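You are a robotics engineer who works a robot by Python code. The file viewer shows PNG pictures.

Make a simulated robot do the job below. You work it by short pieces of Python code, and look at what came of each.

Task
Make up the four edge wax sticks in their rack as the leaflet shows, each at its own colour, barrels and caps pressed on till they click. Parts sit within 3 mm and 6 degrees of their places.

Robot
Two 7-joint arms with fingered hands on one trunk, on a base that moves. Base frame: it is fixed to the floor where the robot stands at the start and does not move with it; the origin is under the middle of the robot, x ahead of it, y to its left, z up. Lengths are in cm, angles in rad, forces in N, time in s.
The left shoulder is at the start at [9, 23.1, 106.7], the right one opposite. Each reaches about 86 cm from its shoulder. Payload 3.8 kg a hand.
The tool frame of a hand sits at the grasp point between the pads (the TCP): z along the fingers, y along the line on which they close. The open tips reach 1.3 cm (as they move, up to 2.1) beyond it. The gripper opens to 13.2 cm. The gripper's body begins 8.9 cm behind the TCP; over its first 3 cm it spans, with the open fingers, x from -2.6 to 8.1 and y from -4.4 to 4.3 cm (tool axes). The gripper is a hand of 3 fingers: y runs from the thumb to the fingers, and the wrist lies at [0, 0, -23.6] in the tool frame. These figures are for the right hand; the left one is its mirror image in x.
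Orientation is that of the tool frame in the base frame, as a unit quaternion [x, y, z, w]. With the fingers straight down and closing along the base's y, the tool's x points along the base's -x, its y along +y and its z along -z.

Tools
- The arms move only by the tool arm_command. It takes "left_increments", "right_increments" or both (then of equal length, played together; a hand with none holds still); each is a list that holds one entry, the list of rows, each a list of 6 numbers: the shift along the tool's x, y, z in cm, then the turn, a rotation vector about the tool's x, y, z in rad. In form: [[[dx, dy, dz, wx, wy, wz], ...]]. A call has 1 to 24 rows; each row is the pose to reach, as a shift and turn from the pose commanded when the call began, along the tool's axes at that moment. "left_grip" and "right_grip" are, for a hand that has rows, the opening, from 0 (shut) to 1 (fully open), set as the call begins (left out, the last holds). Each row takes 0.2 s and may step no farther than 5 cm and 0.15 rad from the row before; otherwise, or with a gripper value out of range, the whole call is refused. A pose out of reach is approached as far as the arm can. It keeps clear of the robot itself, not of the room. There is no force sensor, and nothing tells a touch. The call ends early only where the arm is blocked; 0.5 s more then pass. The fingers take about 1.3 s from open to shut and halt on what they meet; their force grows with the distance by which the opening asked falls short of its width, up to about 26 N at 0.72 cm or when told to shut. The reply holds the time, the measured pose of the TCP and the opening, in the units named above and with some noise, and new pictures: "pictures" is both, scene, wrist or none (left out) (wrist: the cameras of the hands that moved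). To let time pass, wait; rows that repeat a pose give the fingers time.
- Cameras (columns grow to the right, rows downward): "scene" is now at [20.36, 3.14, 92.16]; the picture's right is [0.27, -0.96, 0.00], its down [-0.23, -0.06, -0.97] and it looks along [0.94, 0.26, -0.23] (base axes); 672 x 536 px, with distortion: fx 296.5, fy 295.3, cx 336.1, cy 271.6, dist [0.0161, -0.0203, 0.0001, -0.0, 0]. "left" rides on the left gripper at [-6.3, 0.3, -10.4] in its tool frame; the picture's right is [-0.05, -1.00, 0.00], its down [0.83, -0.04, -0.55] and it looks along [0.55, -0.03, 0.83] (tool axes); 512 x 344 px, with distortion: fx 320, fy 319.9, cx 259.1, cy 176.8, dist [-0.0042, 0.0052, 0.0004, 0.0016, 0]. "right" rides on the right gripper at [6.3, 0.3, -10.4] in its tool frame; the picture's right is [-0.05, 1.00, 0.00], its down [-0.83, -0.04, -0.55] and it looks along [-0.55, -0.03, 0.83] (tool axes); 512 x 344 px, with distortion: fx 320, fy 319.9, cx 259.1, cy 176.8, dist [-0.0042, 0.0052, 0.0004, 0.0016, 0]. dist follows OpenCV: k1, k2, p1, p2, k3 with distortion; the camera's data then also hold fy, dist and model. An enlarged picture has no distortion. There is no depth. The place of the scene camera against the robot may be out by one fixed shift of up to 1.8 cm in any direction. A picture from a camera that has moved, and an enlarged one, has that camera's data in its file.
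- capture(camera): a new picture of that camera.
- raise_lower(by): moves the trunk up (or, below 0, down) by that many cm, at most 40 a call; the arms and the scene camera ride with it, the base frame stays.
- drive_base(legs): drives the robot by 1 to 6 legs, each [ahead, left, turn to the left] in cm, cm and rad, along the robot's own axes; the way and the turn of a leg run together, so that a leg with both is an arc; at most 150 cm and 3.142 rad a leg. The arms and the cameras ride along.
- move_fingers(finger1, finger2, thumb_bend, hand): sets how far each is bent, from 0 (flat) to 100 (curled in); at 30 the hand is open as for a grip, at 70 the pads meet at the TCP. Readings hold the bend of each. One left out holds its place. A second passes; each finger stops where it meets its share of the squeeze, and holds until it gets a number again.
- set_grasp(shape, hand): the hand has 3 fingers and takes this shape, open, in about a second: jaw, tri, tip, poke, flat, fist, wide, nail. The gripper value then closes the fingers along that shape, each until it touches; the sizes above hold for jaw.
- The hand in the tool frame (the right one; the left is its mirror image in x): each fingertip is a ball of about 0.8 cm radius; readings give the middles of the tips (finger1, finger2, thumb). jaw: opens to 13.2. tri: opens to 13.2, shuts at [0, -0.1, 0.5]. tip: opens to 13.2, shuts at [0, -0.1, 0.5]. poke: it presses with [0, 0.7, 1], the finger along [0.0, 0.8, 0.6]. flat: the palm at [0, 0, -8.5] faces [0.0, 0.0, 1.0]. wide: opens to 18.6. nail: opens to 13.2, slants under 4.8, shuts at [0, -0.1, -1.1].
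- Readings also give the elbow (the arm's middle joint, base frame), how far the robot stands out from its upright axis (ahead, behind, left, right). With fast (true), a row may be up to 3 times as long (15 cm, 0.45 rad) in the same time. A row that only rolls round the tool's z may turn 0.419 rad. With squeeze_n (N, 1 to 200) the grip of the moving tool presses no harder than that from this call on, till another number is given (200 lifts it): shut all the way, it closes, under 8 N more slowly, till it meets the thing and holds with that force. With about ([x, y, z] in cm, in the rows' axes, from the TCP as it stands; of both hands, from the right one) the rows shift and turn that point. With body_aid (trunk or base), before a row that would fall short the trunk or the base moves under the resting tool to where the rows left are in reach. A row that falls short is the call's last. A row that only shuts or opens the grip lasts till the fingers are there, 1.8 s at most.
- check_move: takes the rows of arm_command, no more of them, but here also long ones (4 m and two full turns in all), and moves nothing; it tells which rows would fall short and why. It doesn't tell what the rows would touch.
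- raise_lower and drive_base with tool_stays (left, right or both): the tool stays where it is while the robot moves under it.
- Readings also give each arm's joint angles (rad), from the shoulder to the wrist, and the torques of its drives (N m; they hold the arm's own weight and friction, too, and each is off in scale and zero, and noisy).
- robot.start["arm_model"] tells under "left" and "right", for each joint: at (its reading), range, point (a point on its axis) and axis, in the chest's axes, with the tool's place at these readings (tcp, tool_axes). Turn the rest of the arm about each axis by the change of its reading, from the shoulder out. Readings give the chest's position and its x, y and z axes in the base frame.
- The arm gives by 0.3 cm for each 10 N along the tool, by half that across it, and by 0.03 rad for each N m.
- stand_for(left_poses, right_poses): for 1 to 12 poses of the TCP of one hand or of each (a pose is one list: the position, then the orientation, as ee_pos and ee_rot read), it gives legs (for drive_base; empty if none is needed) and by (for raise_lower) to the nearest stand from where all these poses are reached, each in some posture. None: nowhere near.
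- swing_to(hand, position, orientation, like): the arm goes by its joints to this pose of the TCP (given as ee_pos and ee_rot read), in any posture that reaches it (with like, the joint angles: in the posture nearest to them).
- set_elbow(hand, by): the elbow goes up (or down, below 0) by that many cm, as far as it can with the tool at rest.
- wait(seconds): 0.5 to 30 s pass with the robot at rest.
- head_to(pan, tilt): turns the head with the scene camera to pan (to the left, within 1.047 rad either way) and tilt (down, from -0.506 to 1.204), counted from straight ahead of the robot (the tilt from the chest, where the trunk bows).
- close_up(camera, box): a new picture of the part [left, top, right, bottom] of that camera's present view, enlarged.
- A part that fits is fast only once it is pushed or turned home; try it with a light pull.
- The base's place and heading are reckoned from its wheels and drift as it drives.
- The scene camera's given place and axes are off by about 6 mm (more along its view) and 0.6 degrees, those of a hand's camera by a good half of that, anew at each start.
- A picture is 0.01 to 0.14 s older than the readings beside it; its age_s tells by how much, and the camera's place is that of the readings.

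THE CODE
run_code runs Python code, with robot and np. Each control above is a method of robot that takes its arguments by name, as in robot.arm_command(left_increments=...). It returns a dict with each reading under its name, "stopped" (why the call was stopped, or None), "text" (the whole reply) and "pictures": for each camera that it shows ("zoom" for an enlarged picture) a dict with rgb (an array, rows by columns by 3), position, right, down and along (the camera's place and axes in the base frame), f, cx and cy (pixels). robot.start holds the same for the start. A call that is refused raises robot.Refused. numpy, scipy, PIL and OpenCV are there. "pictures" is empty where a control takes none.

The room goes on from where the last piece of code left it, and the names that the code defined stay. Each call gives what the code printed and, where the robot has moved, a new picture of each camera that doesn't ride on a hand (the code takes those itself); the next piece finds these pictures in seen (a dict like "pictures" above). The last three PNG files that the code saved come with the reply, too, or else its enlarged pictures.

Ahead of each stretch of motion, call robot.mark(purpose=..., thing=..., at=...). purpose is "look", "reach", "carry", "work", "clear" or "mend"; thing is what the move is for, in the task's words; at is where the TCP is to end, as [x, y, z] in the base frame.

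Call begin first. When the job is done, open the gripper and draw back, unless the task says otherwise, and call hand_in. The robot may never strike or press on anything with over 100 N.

Request:
begin()

```text
The code runs in /workdir/runs/start0.
t: 0.0
left_ee_pos: [46.28, 20.9, 115.22]
left_ee_rot: [0.0, 1.0, -0.001, 0.0]
left_grip_width: 13.18
left_shape: jaw
left_bend: [30.0, 30.0, 30.0]
left_fingertips: [[-1.21, 7.44, 0.48], [1.27, 7.34, 0.51], [-0.09, -7.49, 0.45]]
left_joint angles: [2.688, 1.25, -1.433, 1.508, -0.99, 2.011, -0.609]
left_joint torques: [11.26, -0.87, 4.8, -2.63, 0.07, 0.12, 0.05]
left_elbow: [29.19, 40.83, 124.91]
right_ee_pos: [40.21, -17.59, 111.04]
right_ee_rot: [0.0, 1.0, 0.0, 0.0]
right_grip_width: 13.19
right_shape: jaw
right_bend: [30.0, 30.0, 30.0]
right_fingertips: [[1.27, 7.35, 0.48], [-1.19, 7.39, 0.43], [-0.06, -7.51, 0.36]]
right_joint angles: [2.428, 1.265, -1.056, 1.834, 2.182, -2.011, -0.258]
right_joint torques: [9.53, 0.89, 4.47, -1.75, 0.03, 0.2, 0.0]
right_elbow: [31.26, -42.31, 120.36]
trunk travel left (down, up): [-35.0, 13.2]
robot x, y, heading: [-0.02, -0.03, 0.002]
stands out: [55.0, 28.0, 47.7, 49.4]
chest position: [4.65, 0.06, 104.9]
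chest axes: [[0.874, 0.0, -0.4859], [0.0, 1.0, 0.0], [0.4859, 0.0, 0.874]]
head pan, tilt: [0.272, 0.237]
at 0 s; pictures: scene
```

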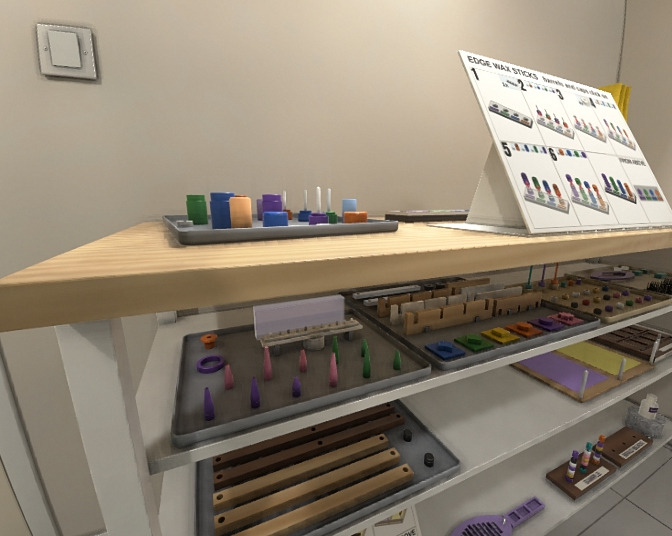

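```python
from PIL import Image
import json
def save(p,name):
    Image.fromarray(np.asarray(p['rgb']).astype(np.uint8)).save(name)
print({k:(v if k not in ('pictures','arm_model','text') else None) for k,v in robot.start.items()})
print(robot.start['arm_model'])
r=robot.close_up(camera='scene',box=[450,40,672,240]); save(r['pictures']['zoom'],'leaf.png')
print({k:v for k,v in r['pictures']['zoom'].items() if k!='rgb'}, r['pictures']['zoom']['rgb'].shape)
r=robot.capture(camera='left'); L0=r['pictures']['left']; save(L0,'l.png')
r=robot.capture(camera='right'); R0=r['pictures']['right']; save(R0,'r.png')
print({k:v for k,v in L0.items() if k!='rgb'})
```

```text
{'stopped': None, 'text': None, 't': 0.0, 'left_ee_pos': [46.28, 20.9, 115.22], 'left_ee_rot': [0.0, 1.0, -0.001, 0.0], 'left_grip_width': 13.18, 'left_shape': 'jaw', 'left_bend': [30.0, 30.0, 30.0], 'left_fingertips': [[-1.21, 7.44, 0.48], [1.27, 7.34, 0.51], [-0.09, -7.49, 0.45]], 'left_joint angles': [2.688, 1.25, -1.433, 1.508, -0.99, 2.011, -0.609], 'left_joint torques': [11.26, -0.87, 4.8, -2.63, 0.07, 0.12, 0.05], 'left_elbow': [29.19, 40.83, 124.91], 'right_ee_pos': [40.21, -17.59, 111.04], 'right_ee_rot': [0.0, 1.0, 0.0, 0.0], 'right_grip_width': 13.19, 'right_shape': 'jaw', 'right_bend': [30.0, 30.0, 30.0], 'right_fingertips': [[1.27, 7.35, 0.48], [-1.19, 7.39, 0.43], [-0.06, -7.51, 0.36]], 'right_joint angles': [2.428, 1.265, -1.056, 1.834, 2.182, -2.011, -0.258], 'right_joint torques': [9.53, 0.89, 4.47, -1.75, 0.03, 0.2, 0.0], 'right_elbow': [31.26, -42.31, 120.36], 'trunk travel left (down, up)': [-35.0, 13.2], 'robot x, y, heading': [-0.02, -0.03, 0.002], 'stands out': [55.0, 28.0, 47.7, 49.4], 'chest position': [4.65, 0.06, 104.9], 'chest axes': [[0.874, 0.0, -0.4859], [0.0, 1.0, 0.0], [0.4859, 0.0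, 0.874]], 'head pan, tilt': [0.272, 0.237], 'pictures': None, 'arm_model': None}
{'left': {'at': [2.68763, 1.24983, -1.43309, 1.50814, -0.98925, 2.00992, -0.6086], 'range': [[-1.15192, 2.96706], [-0.40143, 2.56563], [-2.56563, 2.56563], [0.03491, 2.51327], [-2.86234, 2.86234], [-2.00713, 2.00713], [-3.00197, 3.00197]], 'point': [[2.0, 17.39, 0.0], [2.89, 23.15, 3.7], [5.36, 29.17, 10.86], [11.8, 40.9, 29.27], [14.85, 35.82, 37.29], [19.82, 20.81, 49.92], [22.49, 20.8, 45.11]], 'axis': [[0.0, -0.9553, -0.2955], [-0.8987, -0.1296, 0.419], [-0.2552, -0.6225, -0.7399], [0.9392, 0.0224, -0.3428], [-0.2455, 0.7418, -0.6241], [0.7167, 0.5724, 0.3984], [-0.4865, 0.0009, 0.8737]], 'slides': [False, False, False, False, False, False, False], 'tcp': [31.32, 20.79, 29.27], 'tool_axes': [[-0.8737, -0.0008, -0.4865], [-0.0003, 1.0, -0.0012], [0.4865, -0.0009, -0.8737]]}, 'right': {'at': [2.42793, 1.26606, -1.0561, 1.83452, 2.18253, -2.0101, -0.25901], 'range': [[-1.15192, 2.96706], [-0.40143, 2.56563], [-2.56563, 2.56563], [0.03491, 2.51327], [-2.86234, 2.86234], [-2.00713, 2.00713], [-3.00197, 3.00197]], 'point': [[2.0, -17.39, 0.0], [3.34, -23.23, 3.42], [6.94, -29.61, 9.74], [15.62, -42.32, 26.5], [16.72, -35.32, 33.51], [16.65, -17.62, 43.33], [19.32, -17.62, 38.52]], 'axis': [[0.0, -0.9553, 0.2955], [0.7559, -0.1935, -0.6254], [0.3722, -0.659, 0.6537], [-0.9231, -0.1894, 0.3347], [-0.0036, 0.8745, 0.485], [0.8449, -0.2568, 0.4693], [0.4857, 0.0005, -0.8742]], 'slides': [False, False, False, False, False, False, False], 'tcp': [28.13, -17.61, 22.67], 'tool_axes': [[-0.8741, 0.0006, -0.4857], [0.0003, 1.0, 0.0007], [0.4857, 0.0005, -0.8742]]}}
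{'position': array([20.36,  3.14, 92.16]), 'right': array([ 0.2692, -0.9631,  0.    ]), 'down': array([-0.2258, -0.0631, -0.9721]), 'along': array([ 0.9362,  0.2617, -0.2344]), 'f': 739.6, 'cx': -250.8, 'cy': 616.4, 'age_s': 0.101} (538, 672, 3)
{'position': array([ 52.5 ,  21.21, 125.47]), 'right': array([ 0.0518, -0.9987,  0.0019]), 'down': array([-0.8304, -0.0421,  0.5555]), 'along': array([-0.5546, -0.0303, -0.8315]), 'f': 320.0, 'cx': 259.1, 'cy': 176.8, 'fy': 319.9, 'dist': array([-0.0042,  0.0052,  0.0004,  0.0016,  0.    ]), 'model': 'radial', 'age_s': 0.1}
at 0 s; pictures: leaf.png, l.png, r.png
```

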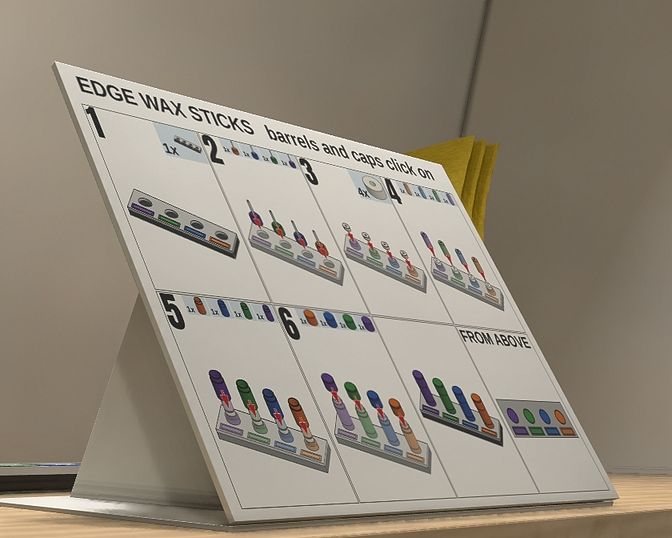

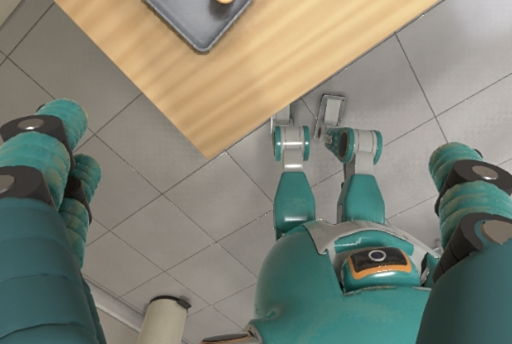

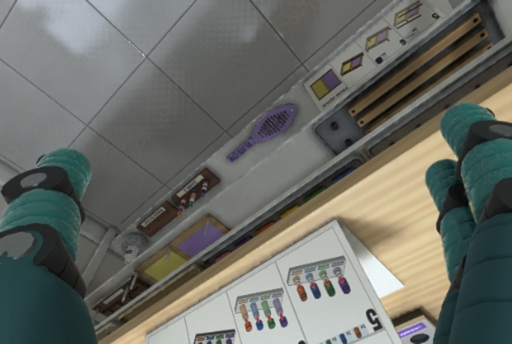

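```python
for i,b in enumerate([[468,62,568,142],[540,75,640,155],[495,135,595,215]]):
    r=robot.close_up(camera='scene',box=b); save(r['pictures']['zoom'],f'z{i}.png')
```

```text
at 0 s; pictures: z0.png, z1.png, z2.png
```

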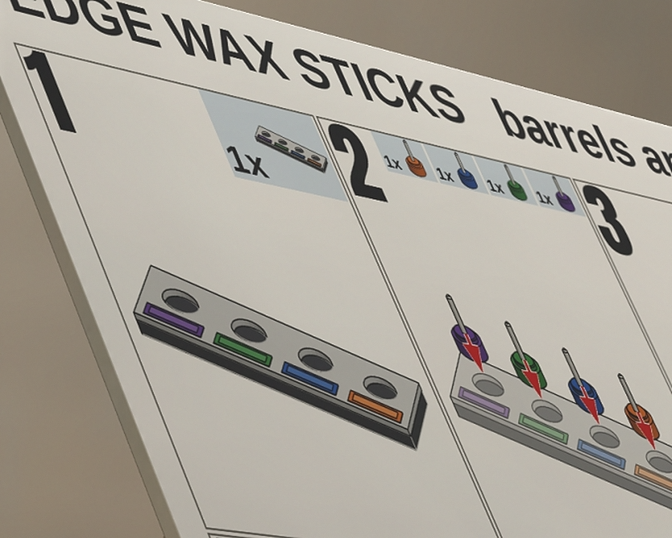

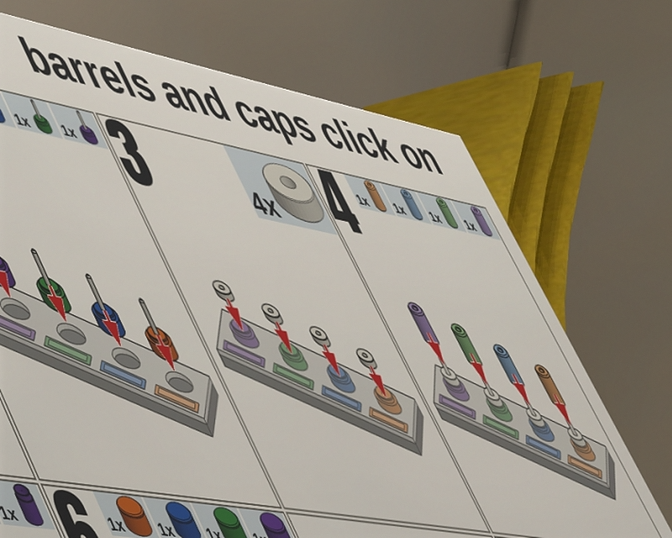

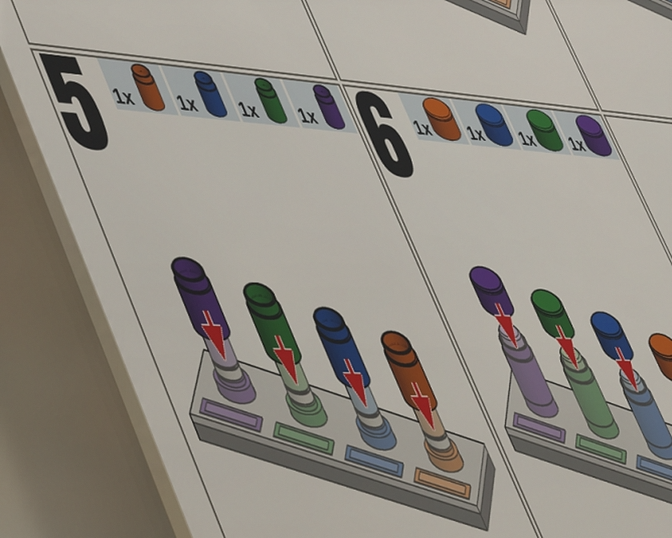

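```python
for i,b in enumerate([[572,140,672,220],[160,160,290,264],[270,160,400,264]]):
    r=robot.close_up(camera='scene',box=b); save(r['pictures']['zoom'],f'z{i}.png')
```

```text
at 0 s; pictures: z0.png, z1.png, z2.png
```

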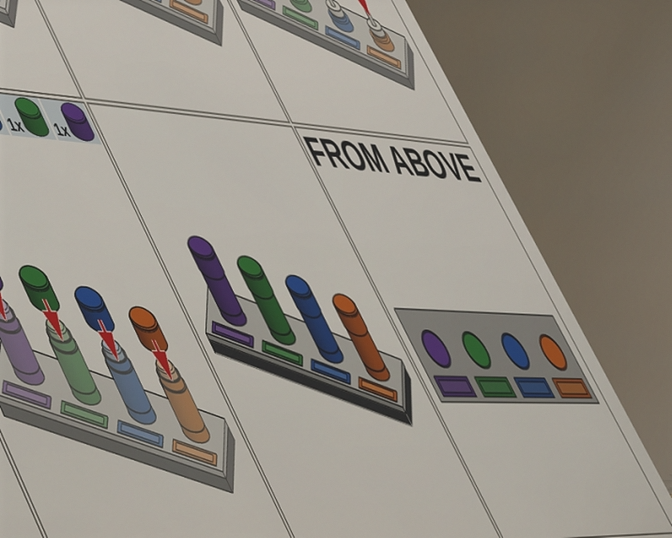

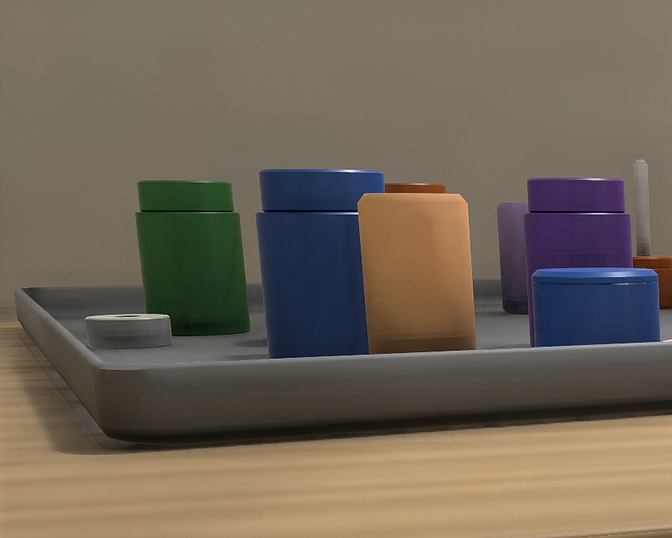

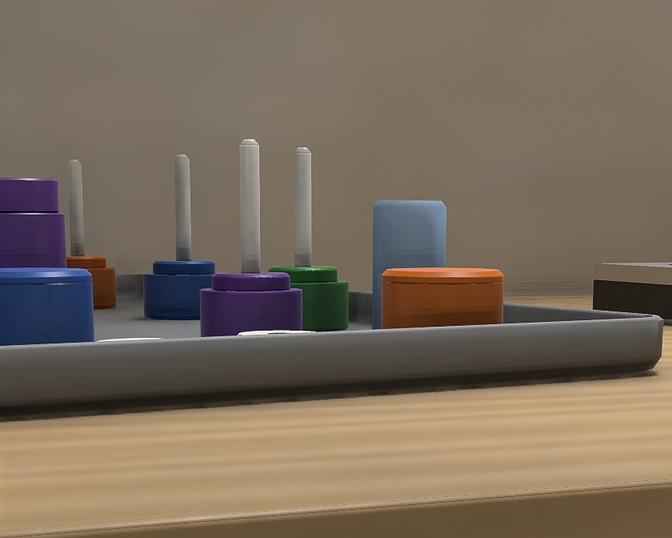

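```python
import cv2
from scipy.spatial.transform import Rotation as Rot
def cam_of(p): return {k:v for k,v in p.items() if k!='rgb'}
def ray(p,u,v):
    f=p['f']; fy=p.get('fy',f)
    if p.get('dist') is not None:
        K=np.array([[f,0,p['cx']],[0,fy,p['cy']],[0,0,1]])
        x,y=cv2.undistortPoints(np.array([[[u,v]]],float),K,np.array(p['dist'],float))[0,0]
    else:
        x=(u-p['cx'])/f; y=(v-p['cy'])/fy
    d=x*np.array(p['right'])+y*np.array(p['down'])+np.array(p['along'])
    return np.array(p['position'],float), d/np.linalg.norm(d)
def onz(p,u,v,z):
    o,d=ray(p,u,v); return o+d*(z-o[2])/d[2]
def proj(p,X):
    X=np.atleast_2d(np.array(X,float))-np.array(p['position'])
    c=np.stack([X@np.array(p['right']),X@np.array(p['down']),X@np.array(p['along'])],1)
    f=p['f']; fy=p.get('fy',f)
    K=np.array([[f,0,p['cx']],[0,fy,p['cy']],[0,0,1]])
    dist=np.array(p['dist'],float) if p.get('dist') is not None else np.zeros(5)
    uv,_=cv2.projectPoints(c,np.zeros(3),np.zeros(3),K,dist)
    return uv[:,0,:]
def tri(obs):
    A=np.zeros((3,3)); b=np.zeros(3)
    for p,u,v in obs:
        o,d=ray(p,u,v); M=np.eye(3)-np.outer(d,d); A+=M; b+=M@o
    X=np.linalg.solve(A,b)
    res=[np.linalg.norm(np.cross(X-ray(p,u,v)[0],ray(p,u,v)[1])) for p,u,v in obs]
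    return X,np.round(res,2)
S0=robot.start['pictures']['scene']
print(cam_of(S0))
print(tri([(S0,183,232),(L0,204,50)]))
for z in (85,86,87):
    print(z,[onz(L0,u,v,z).round(1) for u,v in [(207,159),(440,0),(57,0)]], [onz(R0,u,v,z).round(1) for u,v in [(95,327),(512,78)]])
    print([onz(S0,u,v,z).round(1) for u,v in [(0,283),(672,229),(140,222),(385,222),(470,222),(528,234)]])
```

```text
{'position': array([20.36,  3.14, 92.16]), 'right': array([ 0.2692, -0.9631,  0.    ]), 'down': array([-0.2258, -0.0631, -0.9721]), 'along': array([ 0.9362,  0.2617, -0.2344]), 'f': 296.5, 'cx': 336.1, 'cy': 271.6, 'fy': 295.3, 'dist': array([ 0.0161, -0.0203,  0.0001, -0.    ,  0.    ]), 'model': 'radial', 'age_s': 0.101}
(array([44.75848683, 26.33500687, 89.16341442]), array([0.47, 0.47]))
85 [array([28.3, 27.5, 85. ]), array([50.1,  0.9, 85. ]), array([48. , 43.4, 85. ])] [array([ 92.5, -53.1,  85. ]), array([46.3, 10.7, 85. ])]
[array([36.6, 39.1, 85. ]), array([120. , -62.1,  85. ]), array([100. ,  93.9,  85. ]), array([122.7,  14.6,  85. ]), array([130., -13.,  85.]), array([ 93.8, -19.6,  85. ])]
86 [array([28.9, 27.4, 86. ]), array([50.2,  1.4, 86. ]), array([48.1, 42.9, 86. ])] [array([ 90.9, -52.1,  86. ]), array([46. ,  9.9, 86. ])]
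[array([34.3, 34.1, 86. ]), array([106.1, -53. ,  86. ]), array([88.9, 81.2, 86. ]), array([108.4,  13. ,  86. ]), array([114.7, -10.8,  86. ]), array([ 83.6, -16.4,  86. ])]
87 [array([29.5, 27.2, 87. ]), array([50.2,  1.9, 87. ]), array([48.2, 42.3, 87. ])] [array([ 89.3, -51.1,  87. ]), array([45.7,  9.1, 87. ])]
[array([32.1, 29. , 87. ]), array([ 92.2, -43.9,  87. ]), array([77.8, 68.5, 87. ]), array([94.1, 11.4, 87. ]), array([99.4, -8.5, 87. ]), array([ 73.3, -13.2,  87. ])]
at 0 s; pictures: none, as the robot has not moved
```

```python
robot.mark(purpose='look',thing='tray of parts and rack',at=[46.3,20.9,128.2])
r=robot.raise_lower(by=13)
print(r['text'])
```

```text
t: 2.1
left_ee_pos: [46.6, 20.69, 128.01]
left_ee_rot: [-0.001, 1.0, -0.001, 0.0]
left_grip_width: 13.18
left_shape: jaw
left_bend: [30.0, 30.0, 30.0]
left_fingertips: [[-1.21, 7.44, 0.48], [1.27, 7.34, 0.51], [-0.09, -7.49, 0.45]]
left_joint angles: [2.168, 1.04, -1.328, 1.248, -1.117, 2.004, -0.782]
left_joint torques: [13.89, 2.26, 5.03, -1.71, 0.14, 0.19, 0.07]
left_elbow: [25.8, 37.91, 138.06]
right_ee_pos: [40.43, -17.63, 123.74]
right_ee_rot: [0.0, 1.0, -0.001, -0.004]
right_grip_width: 13.19
right_shape: jaw
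right_bend: [30.0, 30.0, 30.0]
right_fingertips: [[1.27, 7.35, 0.48], [-1.19, 7.39, 0.43], [-0.06, -7.51, 0.36]]
right_joint angles: [1.958, 1.084, -1.03, 1.627, 2.032, -2.007, -0.438]
right_joint torques: [11.8, 2.87, 5.28, -0.86, 0.18, 0.08, 0.01]
right_elbow: [26.55, -40.62, 133.46]
trunk travel left (down, up): [-48.0, 0.2]
robot x, y, heading: [-0.01, -0.03, 0.002]
stands out: [55.3, 28.0, 44.5, 47.5]
chest position: [-1.44, -0.01, 118.2]
chest axes: [[0.9911, 0.0, -0.1333], [0.0, 1.0, -0.0001], [0.1333, 0.0001, 0.9911]]
head pan, tilt: [0.272, 0.237]
at 2 s; pictures: scene
```

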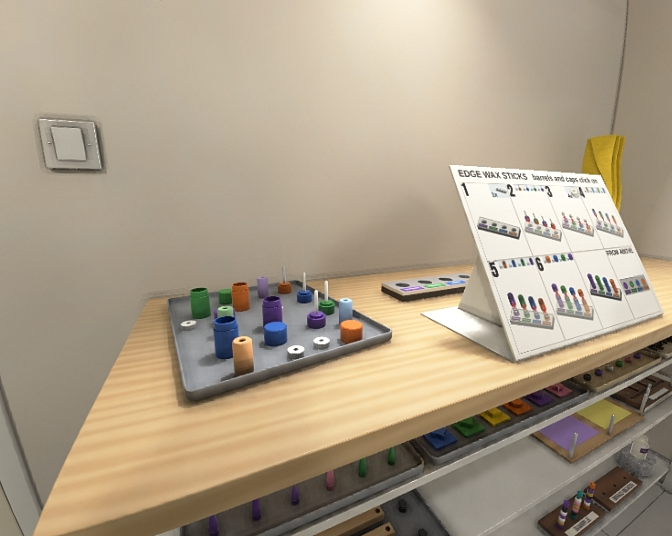

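```python
S1=seen['scene']; print(cam_of(S1))
Z1=[]
for i,b in enumerate([[160,260,290,410],[265,260,400,380],[370,250,490,340]]):
    r=robot.close_up(camera='scene',box=b); save(r['pictures']['zoom'],f'z{i}.png'); Z1.append(r['pictures']['zoom'])
```

```text
{'position': array([ 22.18,   3.14, 108.61]), 'right': array([ 2.692e-01, -9.631e-01, -3.000e-04]), 'down': array([-0.2271, -0.0632, -0.9718]), 'along': array([ 0.9359,  0.2617, -0.2358]), 'f': 296.5, 'cx': 336.1, 'cy': 271.6, 'fy': 295.3, 'dist': array([ 0.0161, -0.0203,  0.0001, -0.    ,  0.    ]), 'model': 'radial', 'age_s': 0.097}
at 2 s; pictures: z0.png, z1.png, z2.png
```

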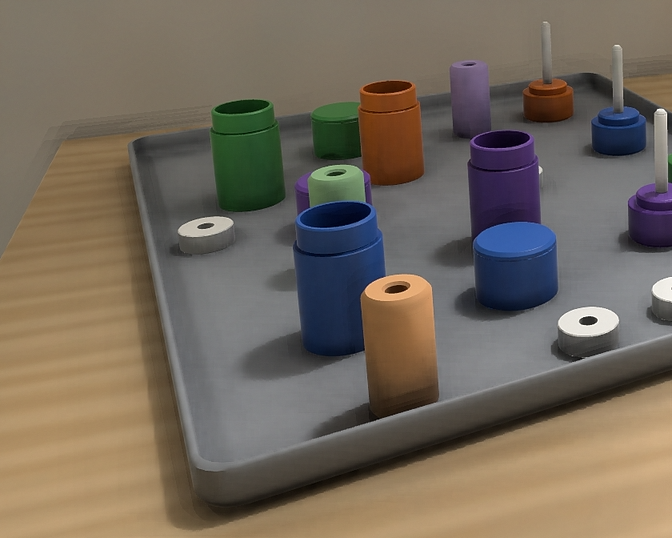

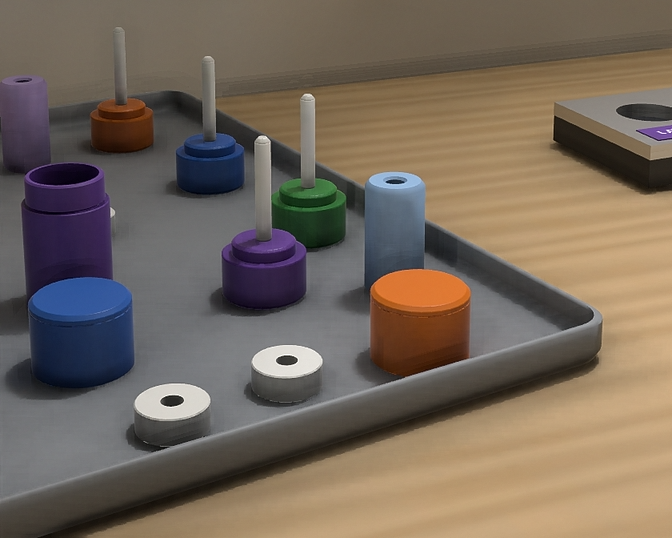

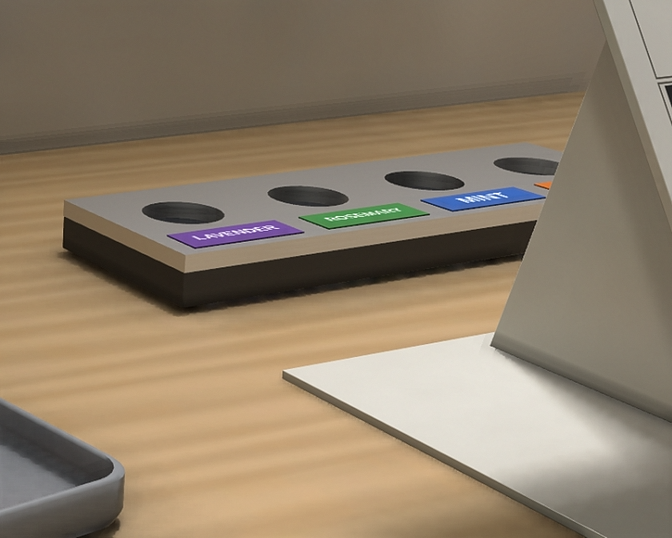

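```python
r=robot.capture(camera='left'); L1=r['pictures']['left']; save(L1,'l.png')
r=robot.capture(camera='right'); R1=r['pictures']['right']; save(R1,'r.png')
Image.fromarray(S1['rgb']).resize((1344,1072),Image.LANCZOS).save('s.png')
```

```text
at 2 s; pictures: l.png, r.png, s.png
```

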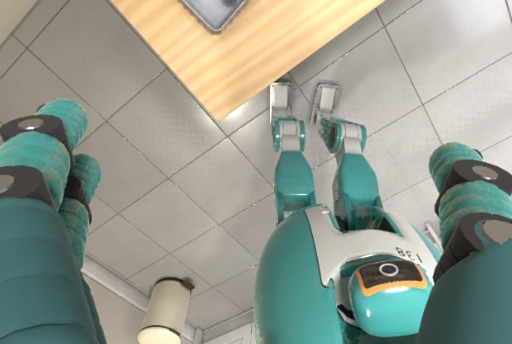

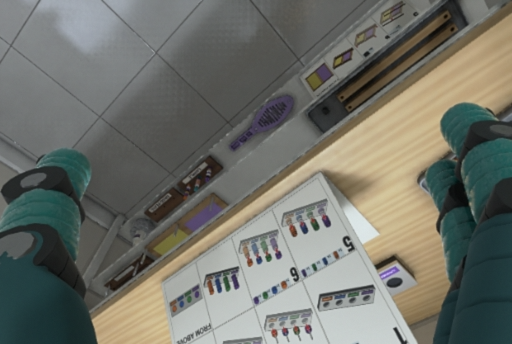

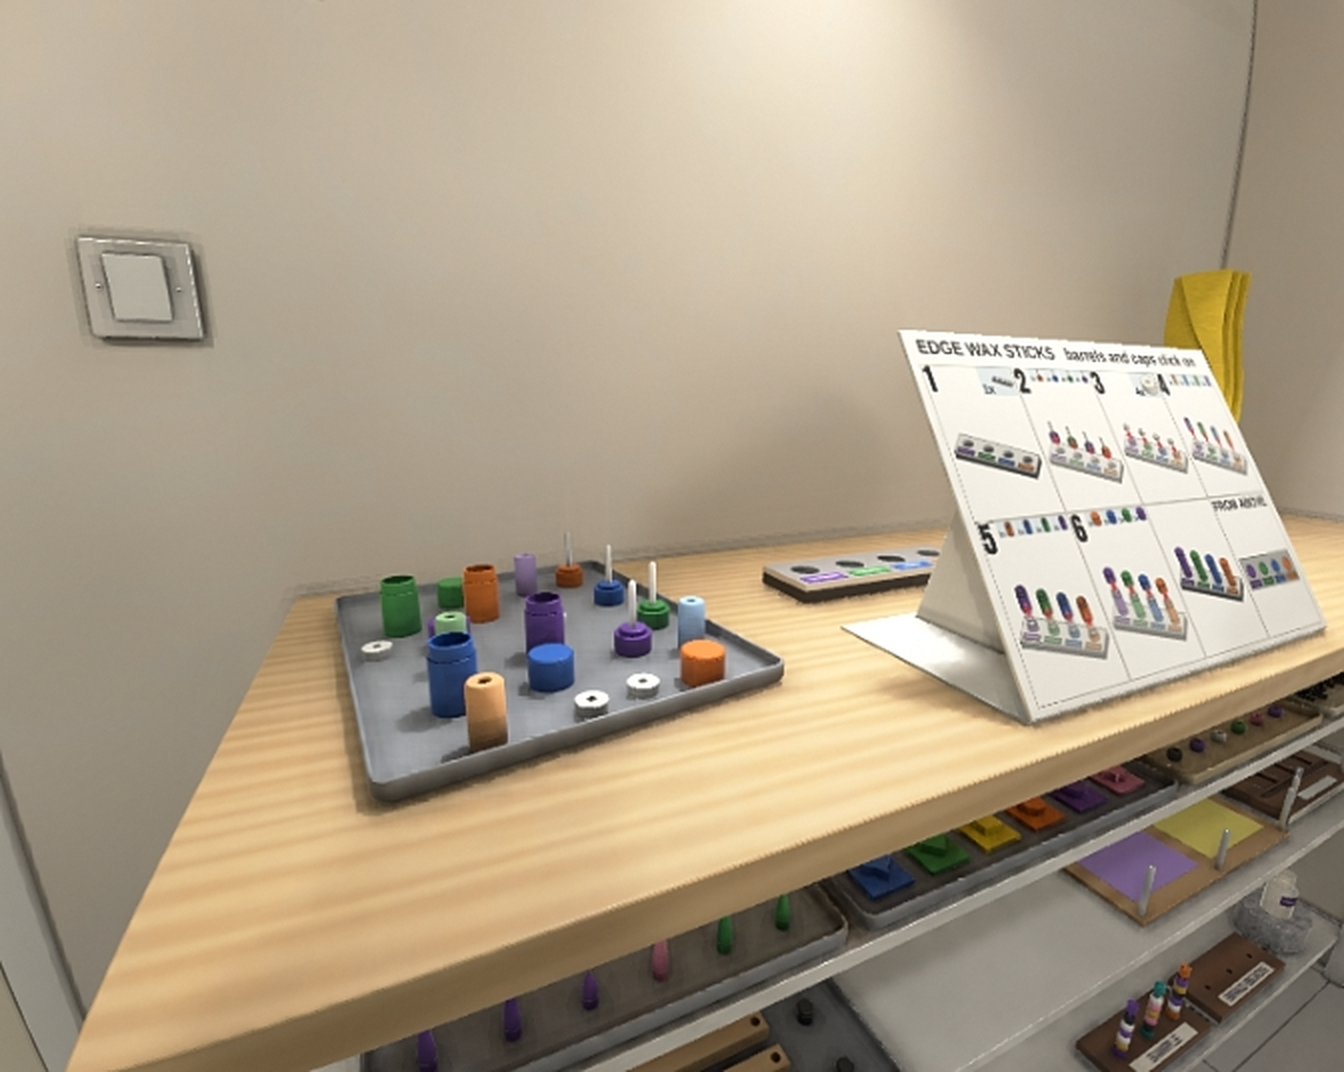

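```python
print('leaf BL',tri([(S0,528,234.5),(S1,516,361)]))
print('leaf TL',tri([(S0,458,51),(S1,449.5,165)]))
print('leaf TR',tri([(S0,611,86),(S1,603,175)]))
print('tray corner',tri([(S0,183,232),(L0,204,50),(S1,189,393),(L1,215,29)]))
print('table corner',tri([(L0,207,159),(L1,219,122)]))
zt=88
print('leaf base', [onz(S1,u,v,zt).round(1) for u,v in [(421,314),(516,361),(663,316)]], onz(Z1[2],283,378,zt), onz(Z1[2],492,347,zt))
print('table',[onz(S1,u,v,zt).round(1) for u,v in [(146,298),(36,534),(672,327),(380,275)]])
print('tray',[onz(S1,u,v,zt+1.4).round(1) for u,v in [(187,394),(168,298),(299,280),(392,332)]])
print('rack bottom',[onz(Z1[2],u,v,zt).round(1) for u,v in [(64,250),(184,310),(520,260)]])
for h in (2,2.5):
    print('rack top',[onz(Z1[2],u,v,zt+h).round(1) for u,v in [(64,200),(184,254),(183,212),(308,196),(424,180),(530,166)]])
```

```text
leaf BL (array([62.30143041, -9.95935823, 88.01283279]), array([0.13, 0.13]))
leaf TL (array([ 74.12551106,  -0.70149158, 113.89272933]), array([0., 0.]))
leaf TR (array([ 93.51430783, -30.0988531 , 113.30470568]), array([0.14, 0.14]))
tray corner (array([44.79961606, 26.4546783 , 88.78162568]), array([0.57, 0.52, 0.7 , 0.61]))
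table corner (array([30.46218258, 26.82149743, 88.74884559]), array([0.13, 0.13]))
leaf base [array([76. ,  1.9, 88. ]), array([ 62.3, -10.1,  88. ]), array([ 86.7, -41. ,  88. ])] [75.80955812  1.99107793 88.        ] [80.69590846 -4.94861978 88.        ]
table [array([69.8, 58.9, 88. ]), array([30.1, 25.3, 88. ]), array([ 81. , -38.9,  88. ]), array([103.4,  13. ,  88. ])]
tray [array([43.5, 24.8, 89.4]), array([67.7, 50.9, 89.4]), array([87.5, 30.9, 89.4]), array([63.8,  6.1, 89.4])]
rack bottom [array([87.9, 10.7, 88. ]), array([81.7,  5.5, 88. ]), array([91.4, -7.1, 88. ])]
rack top [array([88.3, 10.8, 90. ]), array([82.2,  5.6, 90. ]), array([87.8,  6. , 90. ]), array([91.6,  1.2, 90. ]), array([95.6, -3.6, 90. ]), array([99.4, -8.3, 90. ])]
rack top [array([86.5, 10.6, 90.5]), array([80.6,  5.6, 90.5]), array([86.1,  5.9, 90.5]), array([89.8,  1.2, 90.5]), array([93.6, -3.5, 90.5]), array([97.3, -8. , 90.5])]
at 2 s; pictures: none, as the robot has not moved
```

```python
th=0.668
C0=np.array([30.3,26.5]); eu=np.array([np.sin(th),-np.cos(th)]); ev=np.array([np.cos(th),np.sin(th)])
def uv(P): d=np.array(P[:2])-C0; return np.array([d@eu,d@ev])
def xy(u,v): return C0+u*eu+v*ev
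pix={'ringA':(377,654),'bar_g':(402,628),'cap_g':(452,600),'bar_o':(483,614),'core_p':(525,592),'base_o':(569,582),'base_b':(609,598),'base_g':(653,620),'base_p':(633,647),'core_b':(692,640),'cap_o':(703,674),'ringB':(643,690),'ringC':(592,709),'cap_b':(551,680),'bar_p':(546,652),'ringD':(555,622),'bar_b':(455,704),'core_o':(488,742),'core_g':(453,665),'cap_p':(448,645)}
rough={k:onz(S1,(a-0.5)/2,(b-0.5)/2,88.3) for k,(a,b) in pix.items()}
for k,v in rough.items(): print(k,v.round(1),uv(v).round(1))
def qdown(yaw): # tool x points along -(cos,sin) of yaw
    return (Rot.from_euler('z',yaw)*Rot.from_quat([0,1,0,0])).as_quat()
holes=[np.array([87.8,6,90.]),np.array([99.4,-8.3,90.])]
poses=[list(rough[k]+[0,0,2])+list(qdown(th)) for k in ['bar_g','cap_g','core_p','base_o','core_o','cap_o','ringA']]+[list(h+[0,0,dz])+list(qdown(th)) for h in holes for dz in (1,13)]
poses=[[float(x) for x in p] for p in poses]
r=robot.stand_for(right_poses=poses); print(r['text'])
r=robot.stand_for(left_poses=poses); print(r['text'])
r=robot.close_up(camera='left',box=[230,60,450,344]); save(r['pictures']['zoom'],'z0.png')
```

```text
ringA [59.2 38.7 88.3] [ 8.4 30.2]
bar_g [64.6 40.7 88.3] [10.1 35.7]
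cap_g [72.6 41.1 88.3] [14.7 42.2]
bar_o [69.8 35.6 88.3] [17.3 36.6]
core_p [77.  35.1 88.3] [22.2 42. ]
base_o [81.6 32.1 88.3] [27.4 43.7]
base_b [77.5 25.6 88.3] [30.  36.5]
base_g [72.6 19.2 88.3] [32.  28.7]
base_p [66.1 18.9 88.3] [28.2 23.4]
core_b [68.9 14.5 88.3] [33.4 22.9]
cap_o [62.8 12.1 88.3] [31.4 16.6]
ringB [59.1 15.7 88.3] [26.3 15.9]
ringC [55.6 18.1 88.3] [22.3 14.7]
cap_b [58.8 22.8 88.3] [20.6 20.1]
bar_p [63.3 25.5 88.3] [21.2 25.3]
ringD [69.7 27.9 88.3] [23.3 31.8]
bar_b [53.8 27.5 88.3] [13.8 19. ]
core_o [50.3 22.7 88.3] [15.4 13.3]
core_g [59.1 31.4 88.3] [14.  25.6]
cap_p [62.4 34.2 88.3] [13.8 29.9]
legs: [[22.5, 0.0, 0.0], [0.0, 0.0, 1.047]]
by: -10.0
legs: [[45.0, -30.0, 0.0]]
by: -20.0
at 2 s; pictures: scene, z0.png
```

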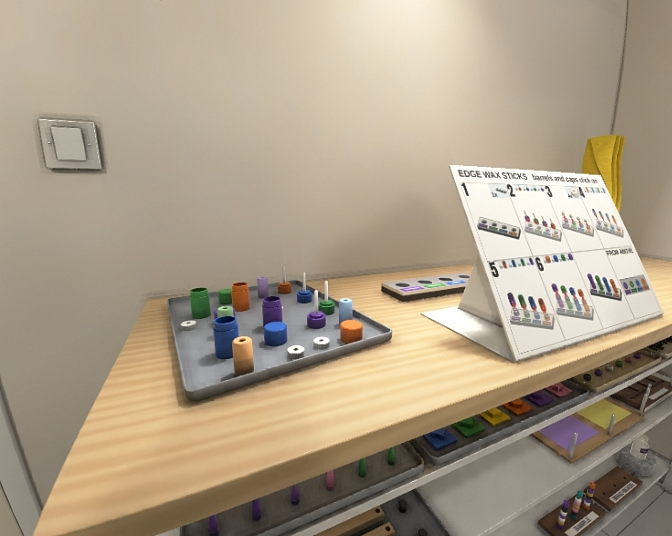

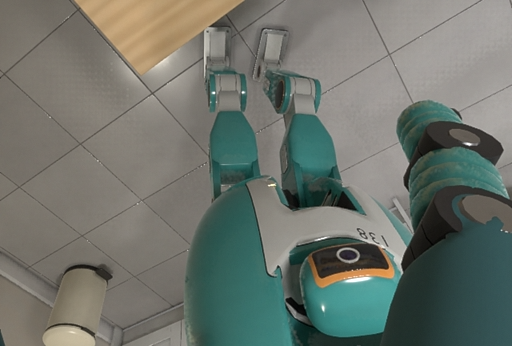

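```python
tgt=xy(15,-22.5); hd=th+0.42
d=tgt-np.array([-0.01,-0.03]); a=hd-0.002
c,s=np.cos(-a/2-0.002),np.sin(-a/2-0.002)
leg=np.array([c*d[0]-s*d[1],s*d[0]+c*d[1]])*(a/2)/np.sin(a/2)
print(tgt,hd,leg)
ch,sh=np.cos(hd),np.sin(hd)
robot.mark(purpose='reach',thing='tray of parts and rack',at=[float(tgt[0]+40.4*ch+17.6*sh),float(tgt[1]+40.4*sh-17.6*ch),123.7])
r=robot.drive_base(legs=[[float(leg[0]),float(leg[1]),float(a)]])
print(r['text'])
r=robot.head_to(pan=-0.85,tilt=0.5)
print(r['text'])
r=robot.capture(camera='right'); R2=r['pictures']['right']; save(R2,'r.png')
```

```text
[21.92735998  0.78718415] 1.088 [ 20.15902033 -11.21708249]
t: 5.1
left_ee_pos: [26.63, 51.07, 128.22]
left_ee_rot: [-0.507, 0.862, -0.002, -0.001]
left_grip_width: 13.18
left_shape: jaw
left_bend: [30.0, 30.0, 30.0]
left_fingertips: [[-1.21, 7.44, 0.48], [1.27, 7.34, 0.51], [-0.09, -7.49, 0.45]]
left_joint angles: [2.169, 1.04, -1.326, 1.243, -1.114, 2.011, -0.782]
left_joint torques: [14.2, 1.9, 4.71, -2.32, 0.07, 0.19, 0.03]
left_elbow: [1.89, 41.6, 138.22]
right_ee_pos: [57.24, 27.33, 124.05]
right_ee_rot: [-0.506, 0.862, 0.0, 0.0]
right_grip_width: 13.19
right_shape: jaw
right_bend: [30.0, 30.0, 30.0]
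right_fingertips: [[1.27, 7.35, 0.48], [-1.19, 7.39, 0.43], [-0.06, -7.51, 0.36]]
right_joint angles: [1.962, 1.087, -1.028, 1.628, 2.032, -2.009, -0.438]
right_joint torques: [11.68, 2.52, 5.2, -0.95, 0.03, 0.19, 0.0]
right_elbow: [70.64, 4.14, 133.8]
trunk travel left (down, up): [-48.0, 0.2]
robot x, y, heading: [22.26, 0.09, 1.061]
stands out: [55.1, 28.0, 44.4, 47.6]
chest position: [21.57, -0.8, 118.22]
chest axes: [[0.4819, 0.8662, -0.132], [-0.8739, 0.4862, 0.0], [0.0642, 0.1154, 0.9912]]
head pan, tilt: [0.272, 0.237]
t: 6.8
left_ee_pos: [26.6, 50.99, 128.25]
left_ee_rot: [-0.507, 0.862, -0.002, 0.0]
left_grip_width: 13.18
left_shape: jaw
left_bend: [30.0, 30.0, 30.0]
left_fingertips: [[-1.21, 7.44, 0.48], [1.27, 7.34, 0.51], [-0.09, -7.49, 0.45]]
left_joint angles: [2.171, 1.038, -1.328, 1.243, -1.114, 2.011, -0.782]
left_joint torques: [13.7, 2.24, 4.76, -2.16, 0.07, 0.12, 0.04]
left_elbow: [1.89, 41.6, 138.22]
right_ee_pos: [57.26, 27.1, 123.9]
right_ee_rot: [-0.506, 0.862, 0.002, 0.0]
right_grip_width: 13.19
right_shape: jaw
right_bend: [30.0, 30.0, 30.0]
right_fingertips: [[1.27, 7.35, 0.48], [-1.19, 7.39, 0.43], [-0.06, -7.51, 0.36]]
right_joint angles: [1.962, 1.087, -1.026, 1.628, 2.032, -2.009, -0.438]
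right_joint torques: [11.61, 2.26, 5.0, -1.09, 0.03, 0.18, 0.01]
right_elbow: [70.64, 4.14, 133.8]
trunk travel left (down, up): [-48.0, 0.2]
robot x, y, heading: [22.26, 0.09, 1.061]
stands out: [55.0, 28.0, 44.4, 47.6]
chest position: [21.42, -0.89, 118.14]
chest axes: [[0.482, 0.8663, -0.1311], [-0.8739, 0.4862, 0.0], [0.0637, 0.1146, 0.9914]]
head pan, tilt: [-0.799, 0.501]
cut short: leg 1
at 7 s; pictures: scene, r.png
```

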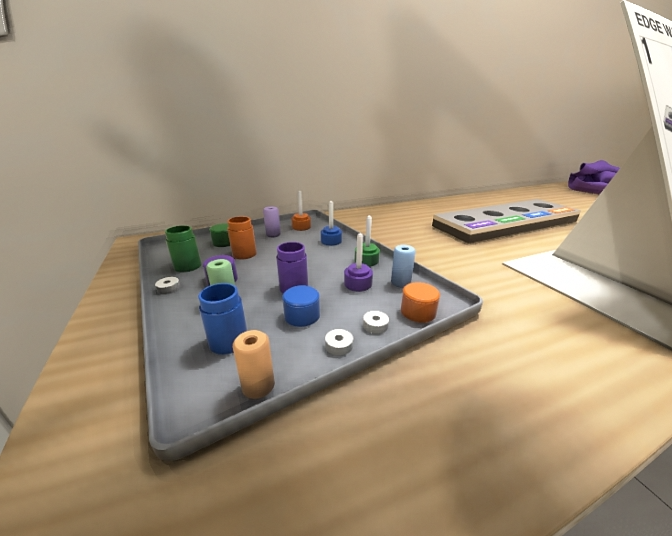

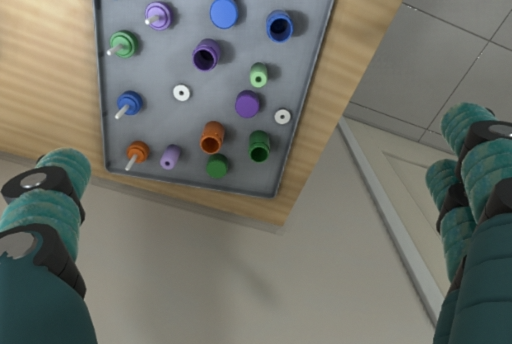

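```python
for i in range(6):
    r=robot.close_up(camera='scene',box=[440,165,552,254]); p=r['pictures']['zoom']
    g=cv2.cvtColor(p['rgb'],cv2.COLOR_RGB2GRAY).astype(np.float32)
    if i==0: g0=g; print(r['text'])
    print(p['position'],p['along'],p['f'],p['cx'],p['cy'],cv2.phaseCorrelate(g0,g)[0], r.get('right_ee_pos'), r.get('t'))
save(p,'z0.png')
for i in range(5):
    r=robot.capture(camera='right'); p=r['pictures']['right']
    g=cv2.cvtColor(p['rgb'],cv2.COLOR_RGB2GRAY).astype(np.float32)[:200,90:400]
    if i==0: g0=g; print(r['text'])
    print(p['position'],p['along'],p['right'],cv2.phaseCorrelate(g0,g)[0], r.get('right_ee_pos'), r.get('t'))
r=robot.close_up(camera='right',box=[85,0,225,95]); save(r['pictures']['zoom'],'z1.png'); print(cam_of(r['pictures']['zoom']))
r=robot.close_up(camera='right',box=[90,10,340,200]); save(r['pictures']['zoom'],'z2.png')
```

```text
6.01 times; it has an f, cx and cy of its own
[ 38.29  12.91 105.64] [ 0.8471  0.2285 -0.4797] 1781.1 -622.8 642.5 (0.5, 0.0) None None
[ 38.29  12.91 105.64] [ 0.8471  0.2285 -0.4797] 1781.1 -622.8 642.5 (0.5068444963582124, -0.00393534621349545) None None
[ 38.29  12.91 105.64] [ 0.8471  0.2285 -0.4797] 1781.1 -622.8 642.5 (0.48911208955178154, -0.002938709574721088) None None
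[ 38.29  12.91 105.64] [ 0.8471  0.2285 -0.4797] 1781.1 -622.8 642.5 (0.502879815115989, -0.0028975872789942514) None None
[ 38.29  12.91 105.64] [ 0.8471  0.2285 -0.4797] 1781.1 -622.8 642.5 (0.5017504243243138, -0.0027899699591102944) None None
[ 38.29  12.91 105.64] [ 0.8471  0.2285 -0.4797] 1781.1 -622.8 642.5 (0.5052569928080288, -0.0013055387750569025) None None
taken
[ 53.91  21.82 134.36] [ 0.2927  0.4703 -0.8326] [-0.8478  0.5303  0.0015] (0.0, -1.4210854715202004e-14) None None
[ 53.91  21.82 134.36] [ 0.2927  0.4703 -0.8326] [-0.8478  0.5303  0.0015] (-0.02423663269030385, -0.012955200462855032) None None
[ 53.91  21.82 134.36] [ 0.2927  0.4703 -0.8326] [-0.8478  0.5303  0.0015] (-0.0003953886893270919, 0.014685872725920035) None None
[ 53.91  21.82 134.36] [ 0.2927  0.4703 -0.8326] [-0.8478  0.5303  0.0015] (-0.021689710975891785, -0.005831588996301207) None None
[ 53.91  21.82 134.36] [ 0.2927  0.4703 -0.8326] [-0.8478  0.5303  0.0015] (-0.020920063534504152, 0.00037138895862653953) None None
{'position': array([ 53.91,  21.82, 134.36]), 'right': array([-0.8478,  0.5303,  0.0015]), 'down': array([0.4422, 0.7054, 0.5539]), 'along': array([ 0.2927,  0.4703, -0.8326]), 'f': 1157.7, 'cx': 634.2, 'cy': 641.8, 'age_s': 0.099}
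at 7 s; pictures: z0.png, z1.png, z2.png
```

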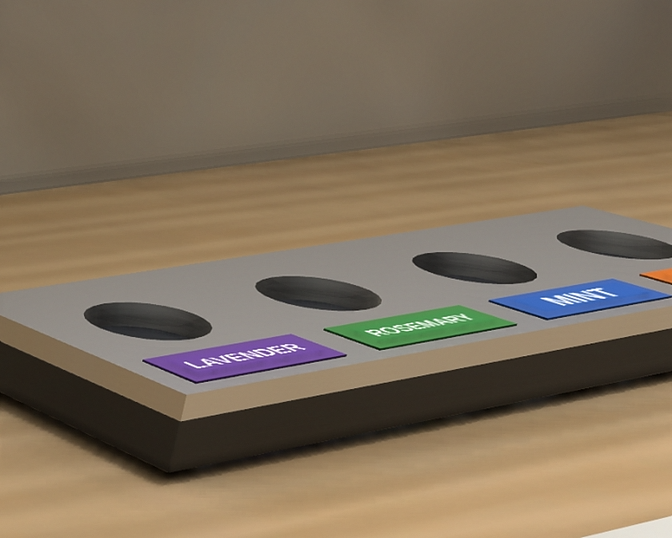

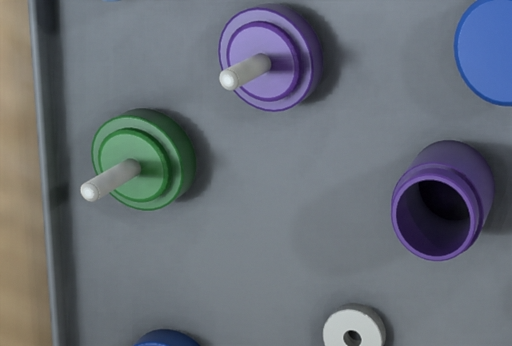

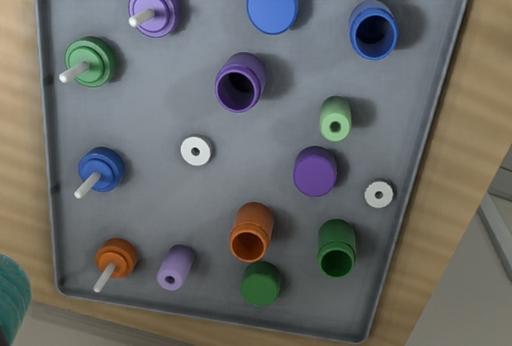

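```python
S2=robot.capture(camera='scene')['pictures']['scene']
def zoom(cam,u,v,mag=6):
    W,H=(672,536) if cam=='scene' else (512,344)
    w,h=W/mag,H/mag
    l=min(max(u-w/2,0),W-w); t=min(max(v-h/2,0),H-h)
    r=robot.close_up(camera=cam,box=[int(round(l)),int(round(t)),int(round(l+w)),int(round(t+h))])
    return r['pictures']['zoom']
ZS={}
for n,(u,v) in {'a':(378,255),'b':(375,320),'c':(240,330),'d':(300,285),'e':(300,220),'f':(205,250),'g':(250,370),'h':(190,285),'r1':(480,220),'r2':(530,215)}.items():
    ZS[n]=zoom('scene',u,v,5.5)
for i,n in enumerate('abc'): save(ZS[n],f'z{i}.png')
```

```text
at 7 s; pictures: z0.png, z1.png, z2.png
```

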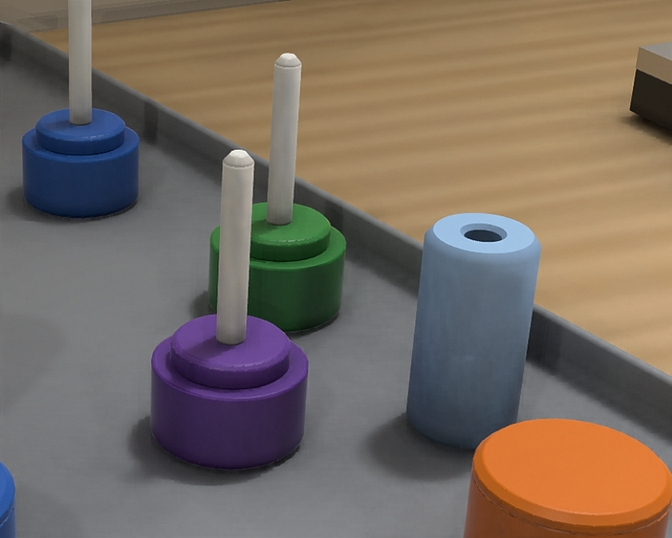

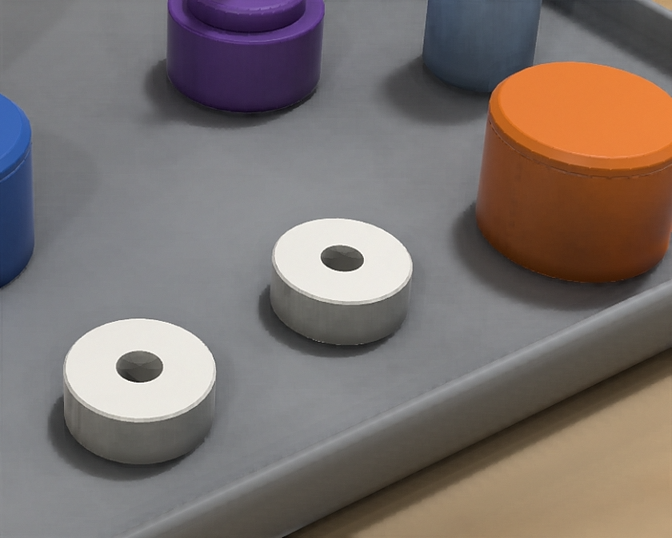

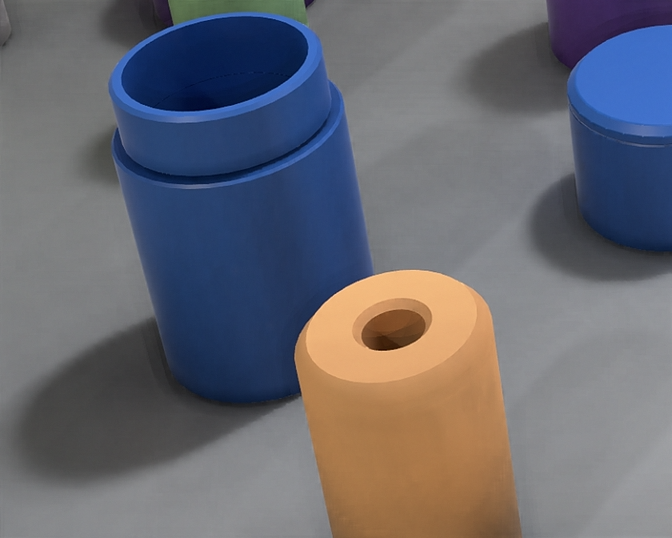

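```python
for i,n in enumerate('def'): save(ZS[n],f'z{i}.png')
ZR={}
for n,(u,v) in {'a':(145,30),'b':(135,125),'c':(195,70),'d':(255,25),'e':(255,100),'f':(235,150),'g':(165,150)}.items():
    ZR[n]=zoom('right',u,v,4)
```

```text
at 7 s; pictures: z0.png, z1.png, z2.png
```

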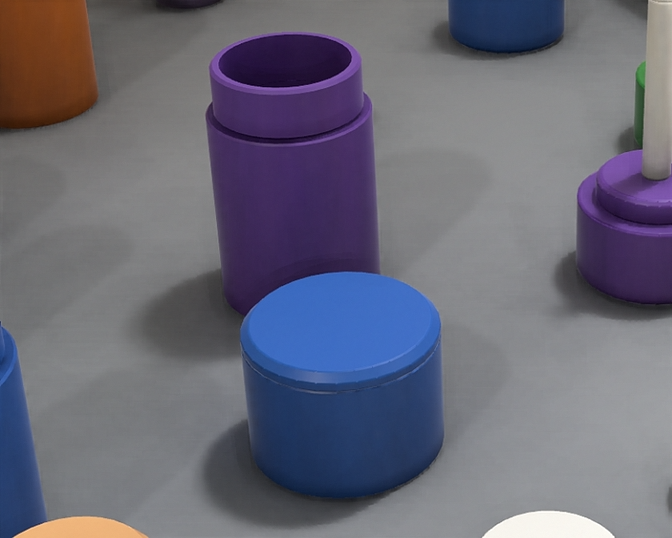

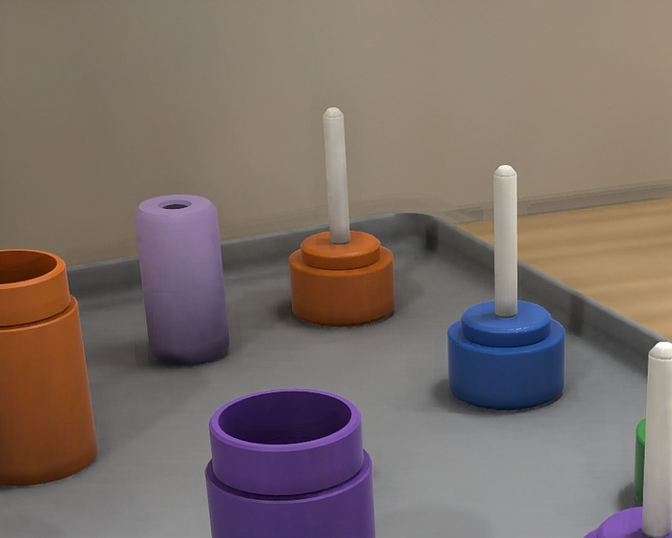

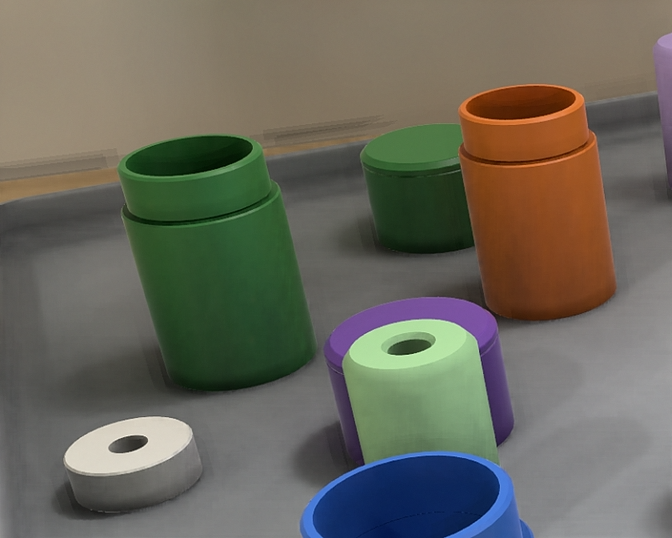

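```python
def sheet(ps,name,cols=2):
    ims=[np.asarray(p['rgb'] if isinstance(p,dict) else p) for p in ps]
    h=max(i.shape[0] for i in ims); w=max(i.shape[1] for i in ims)
    rows=(len(ims)+cols-1)//cols
    out=np.zeros((rows*h,cols*w,3),np.uint8)
    for k,i in enumerate(ims): out[(k//cols)*h:(k//cols)*h+i.shape[0],(k%cols)*w:(k%cols)*w+i.shape[1]]=i
    Image.fromarray(out).save(name)
for n in 'abef': print(n,ZR[n]['rgb'].shape)
for i,n in enumerate('bef'): save(ZR[n],f'z{i}.png')
```

```text
a (346, 512, 3)
b (346, 512, 3)
e (346, 512, 3)
f (346, 512, 3)
at 7 s; pictures: z0.png, z1.png, z2.png
```

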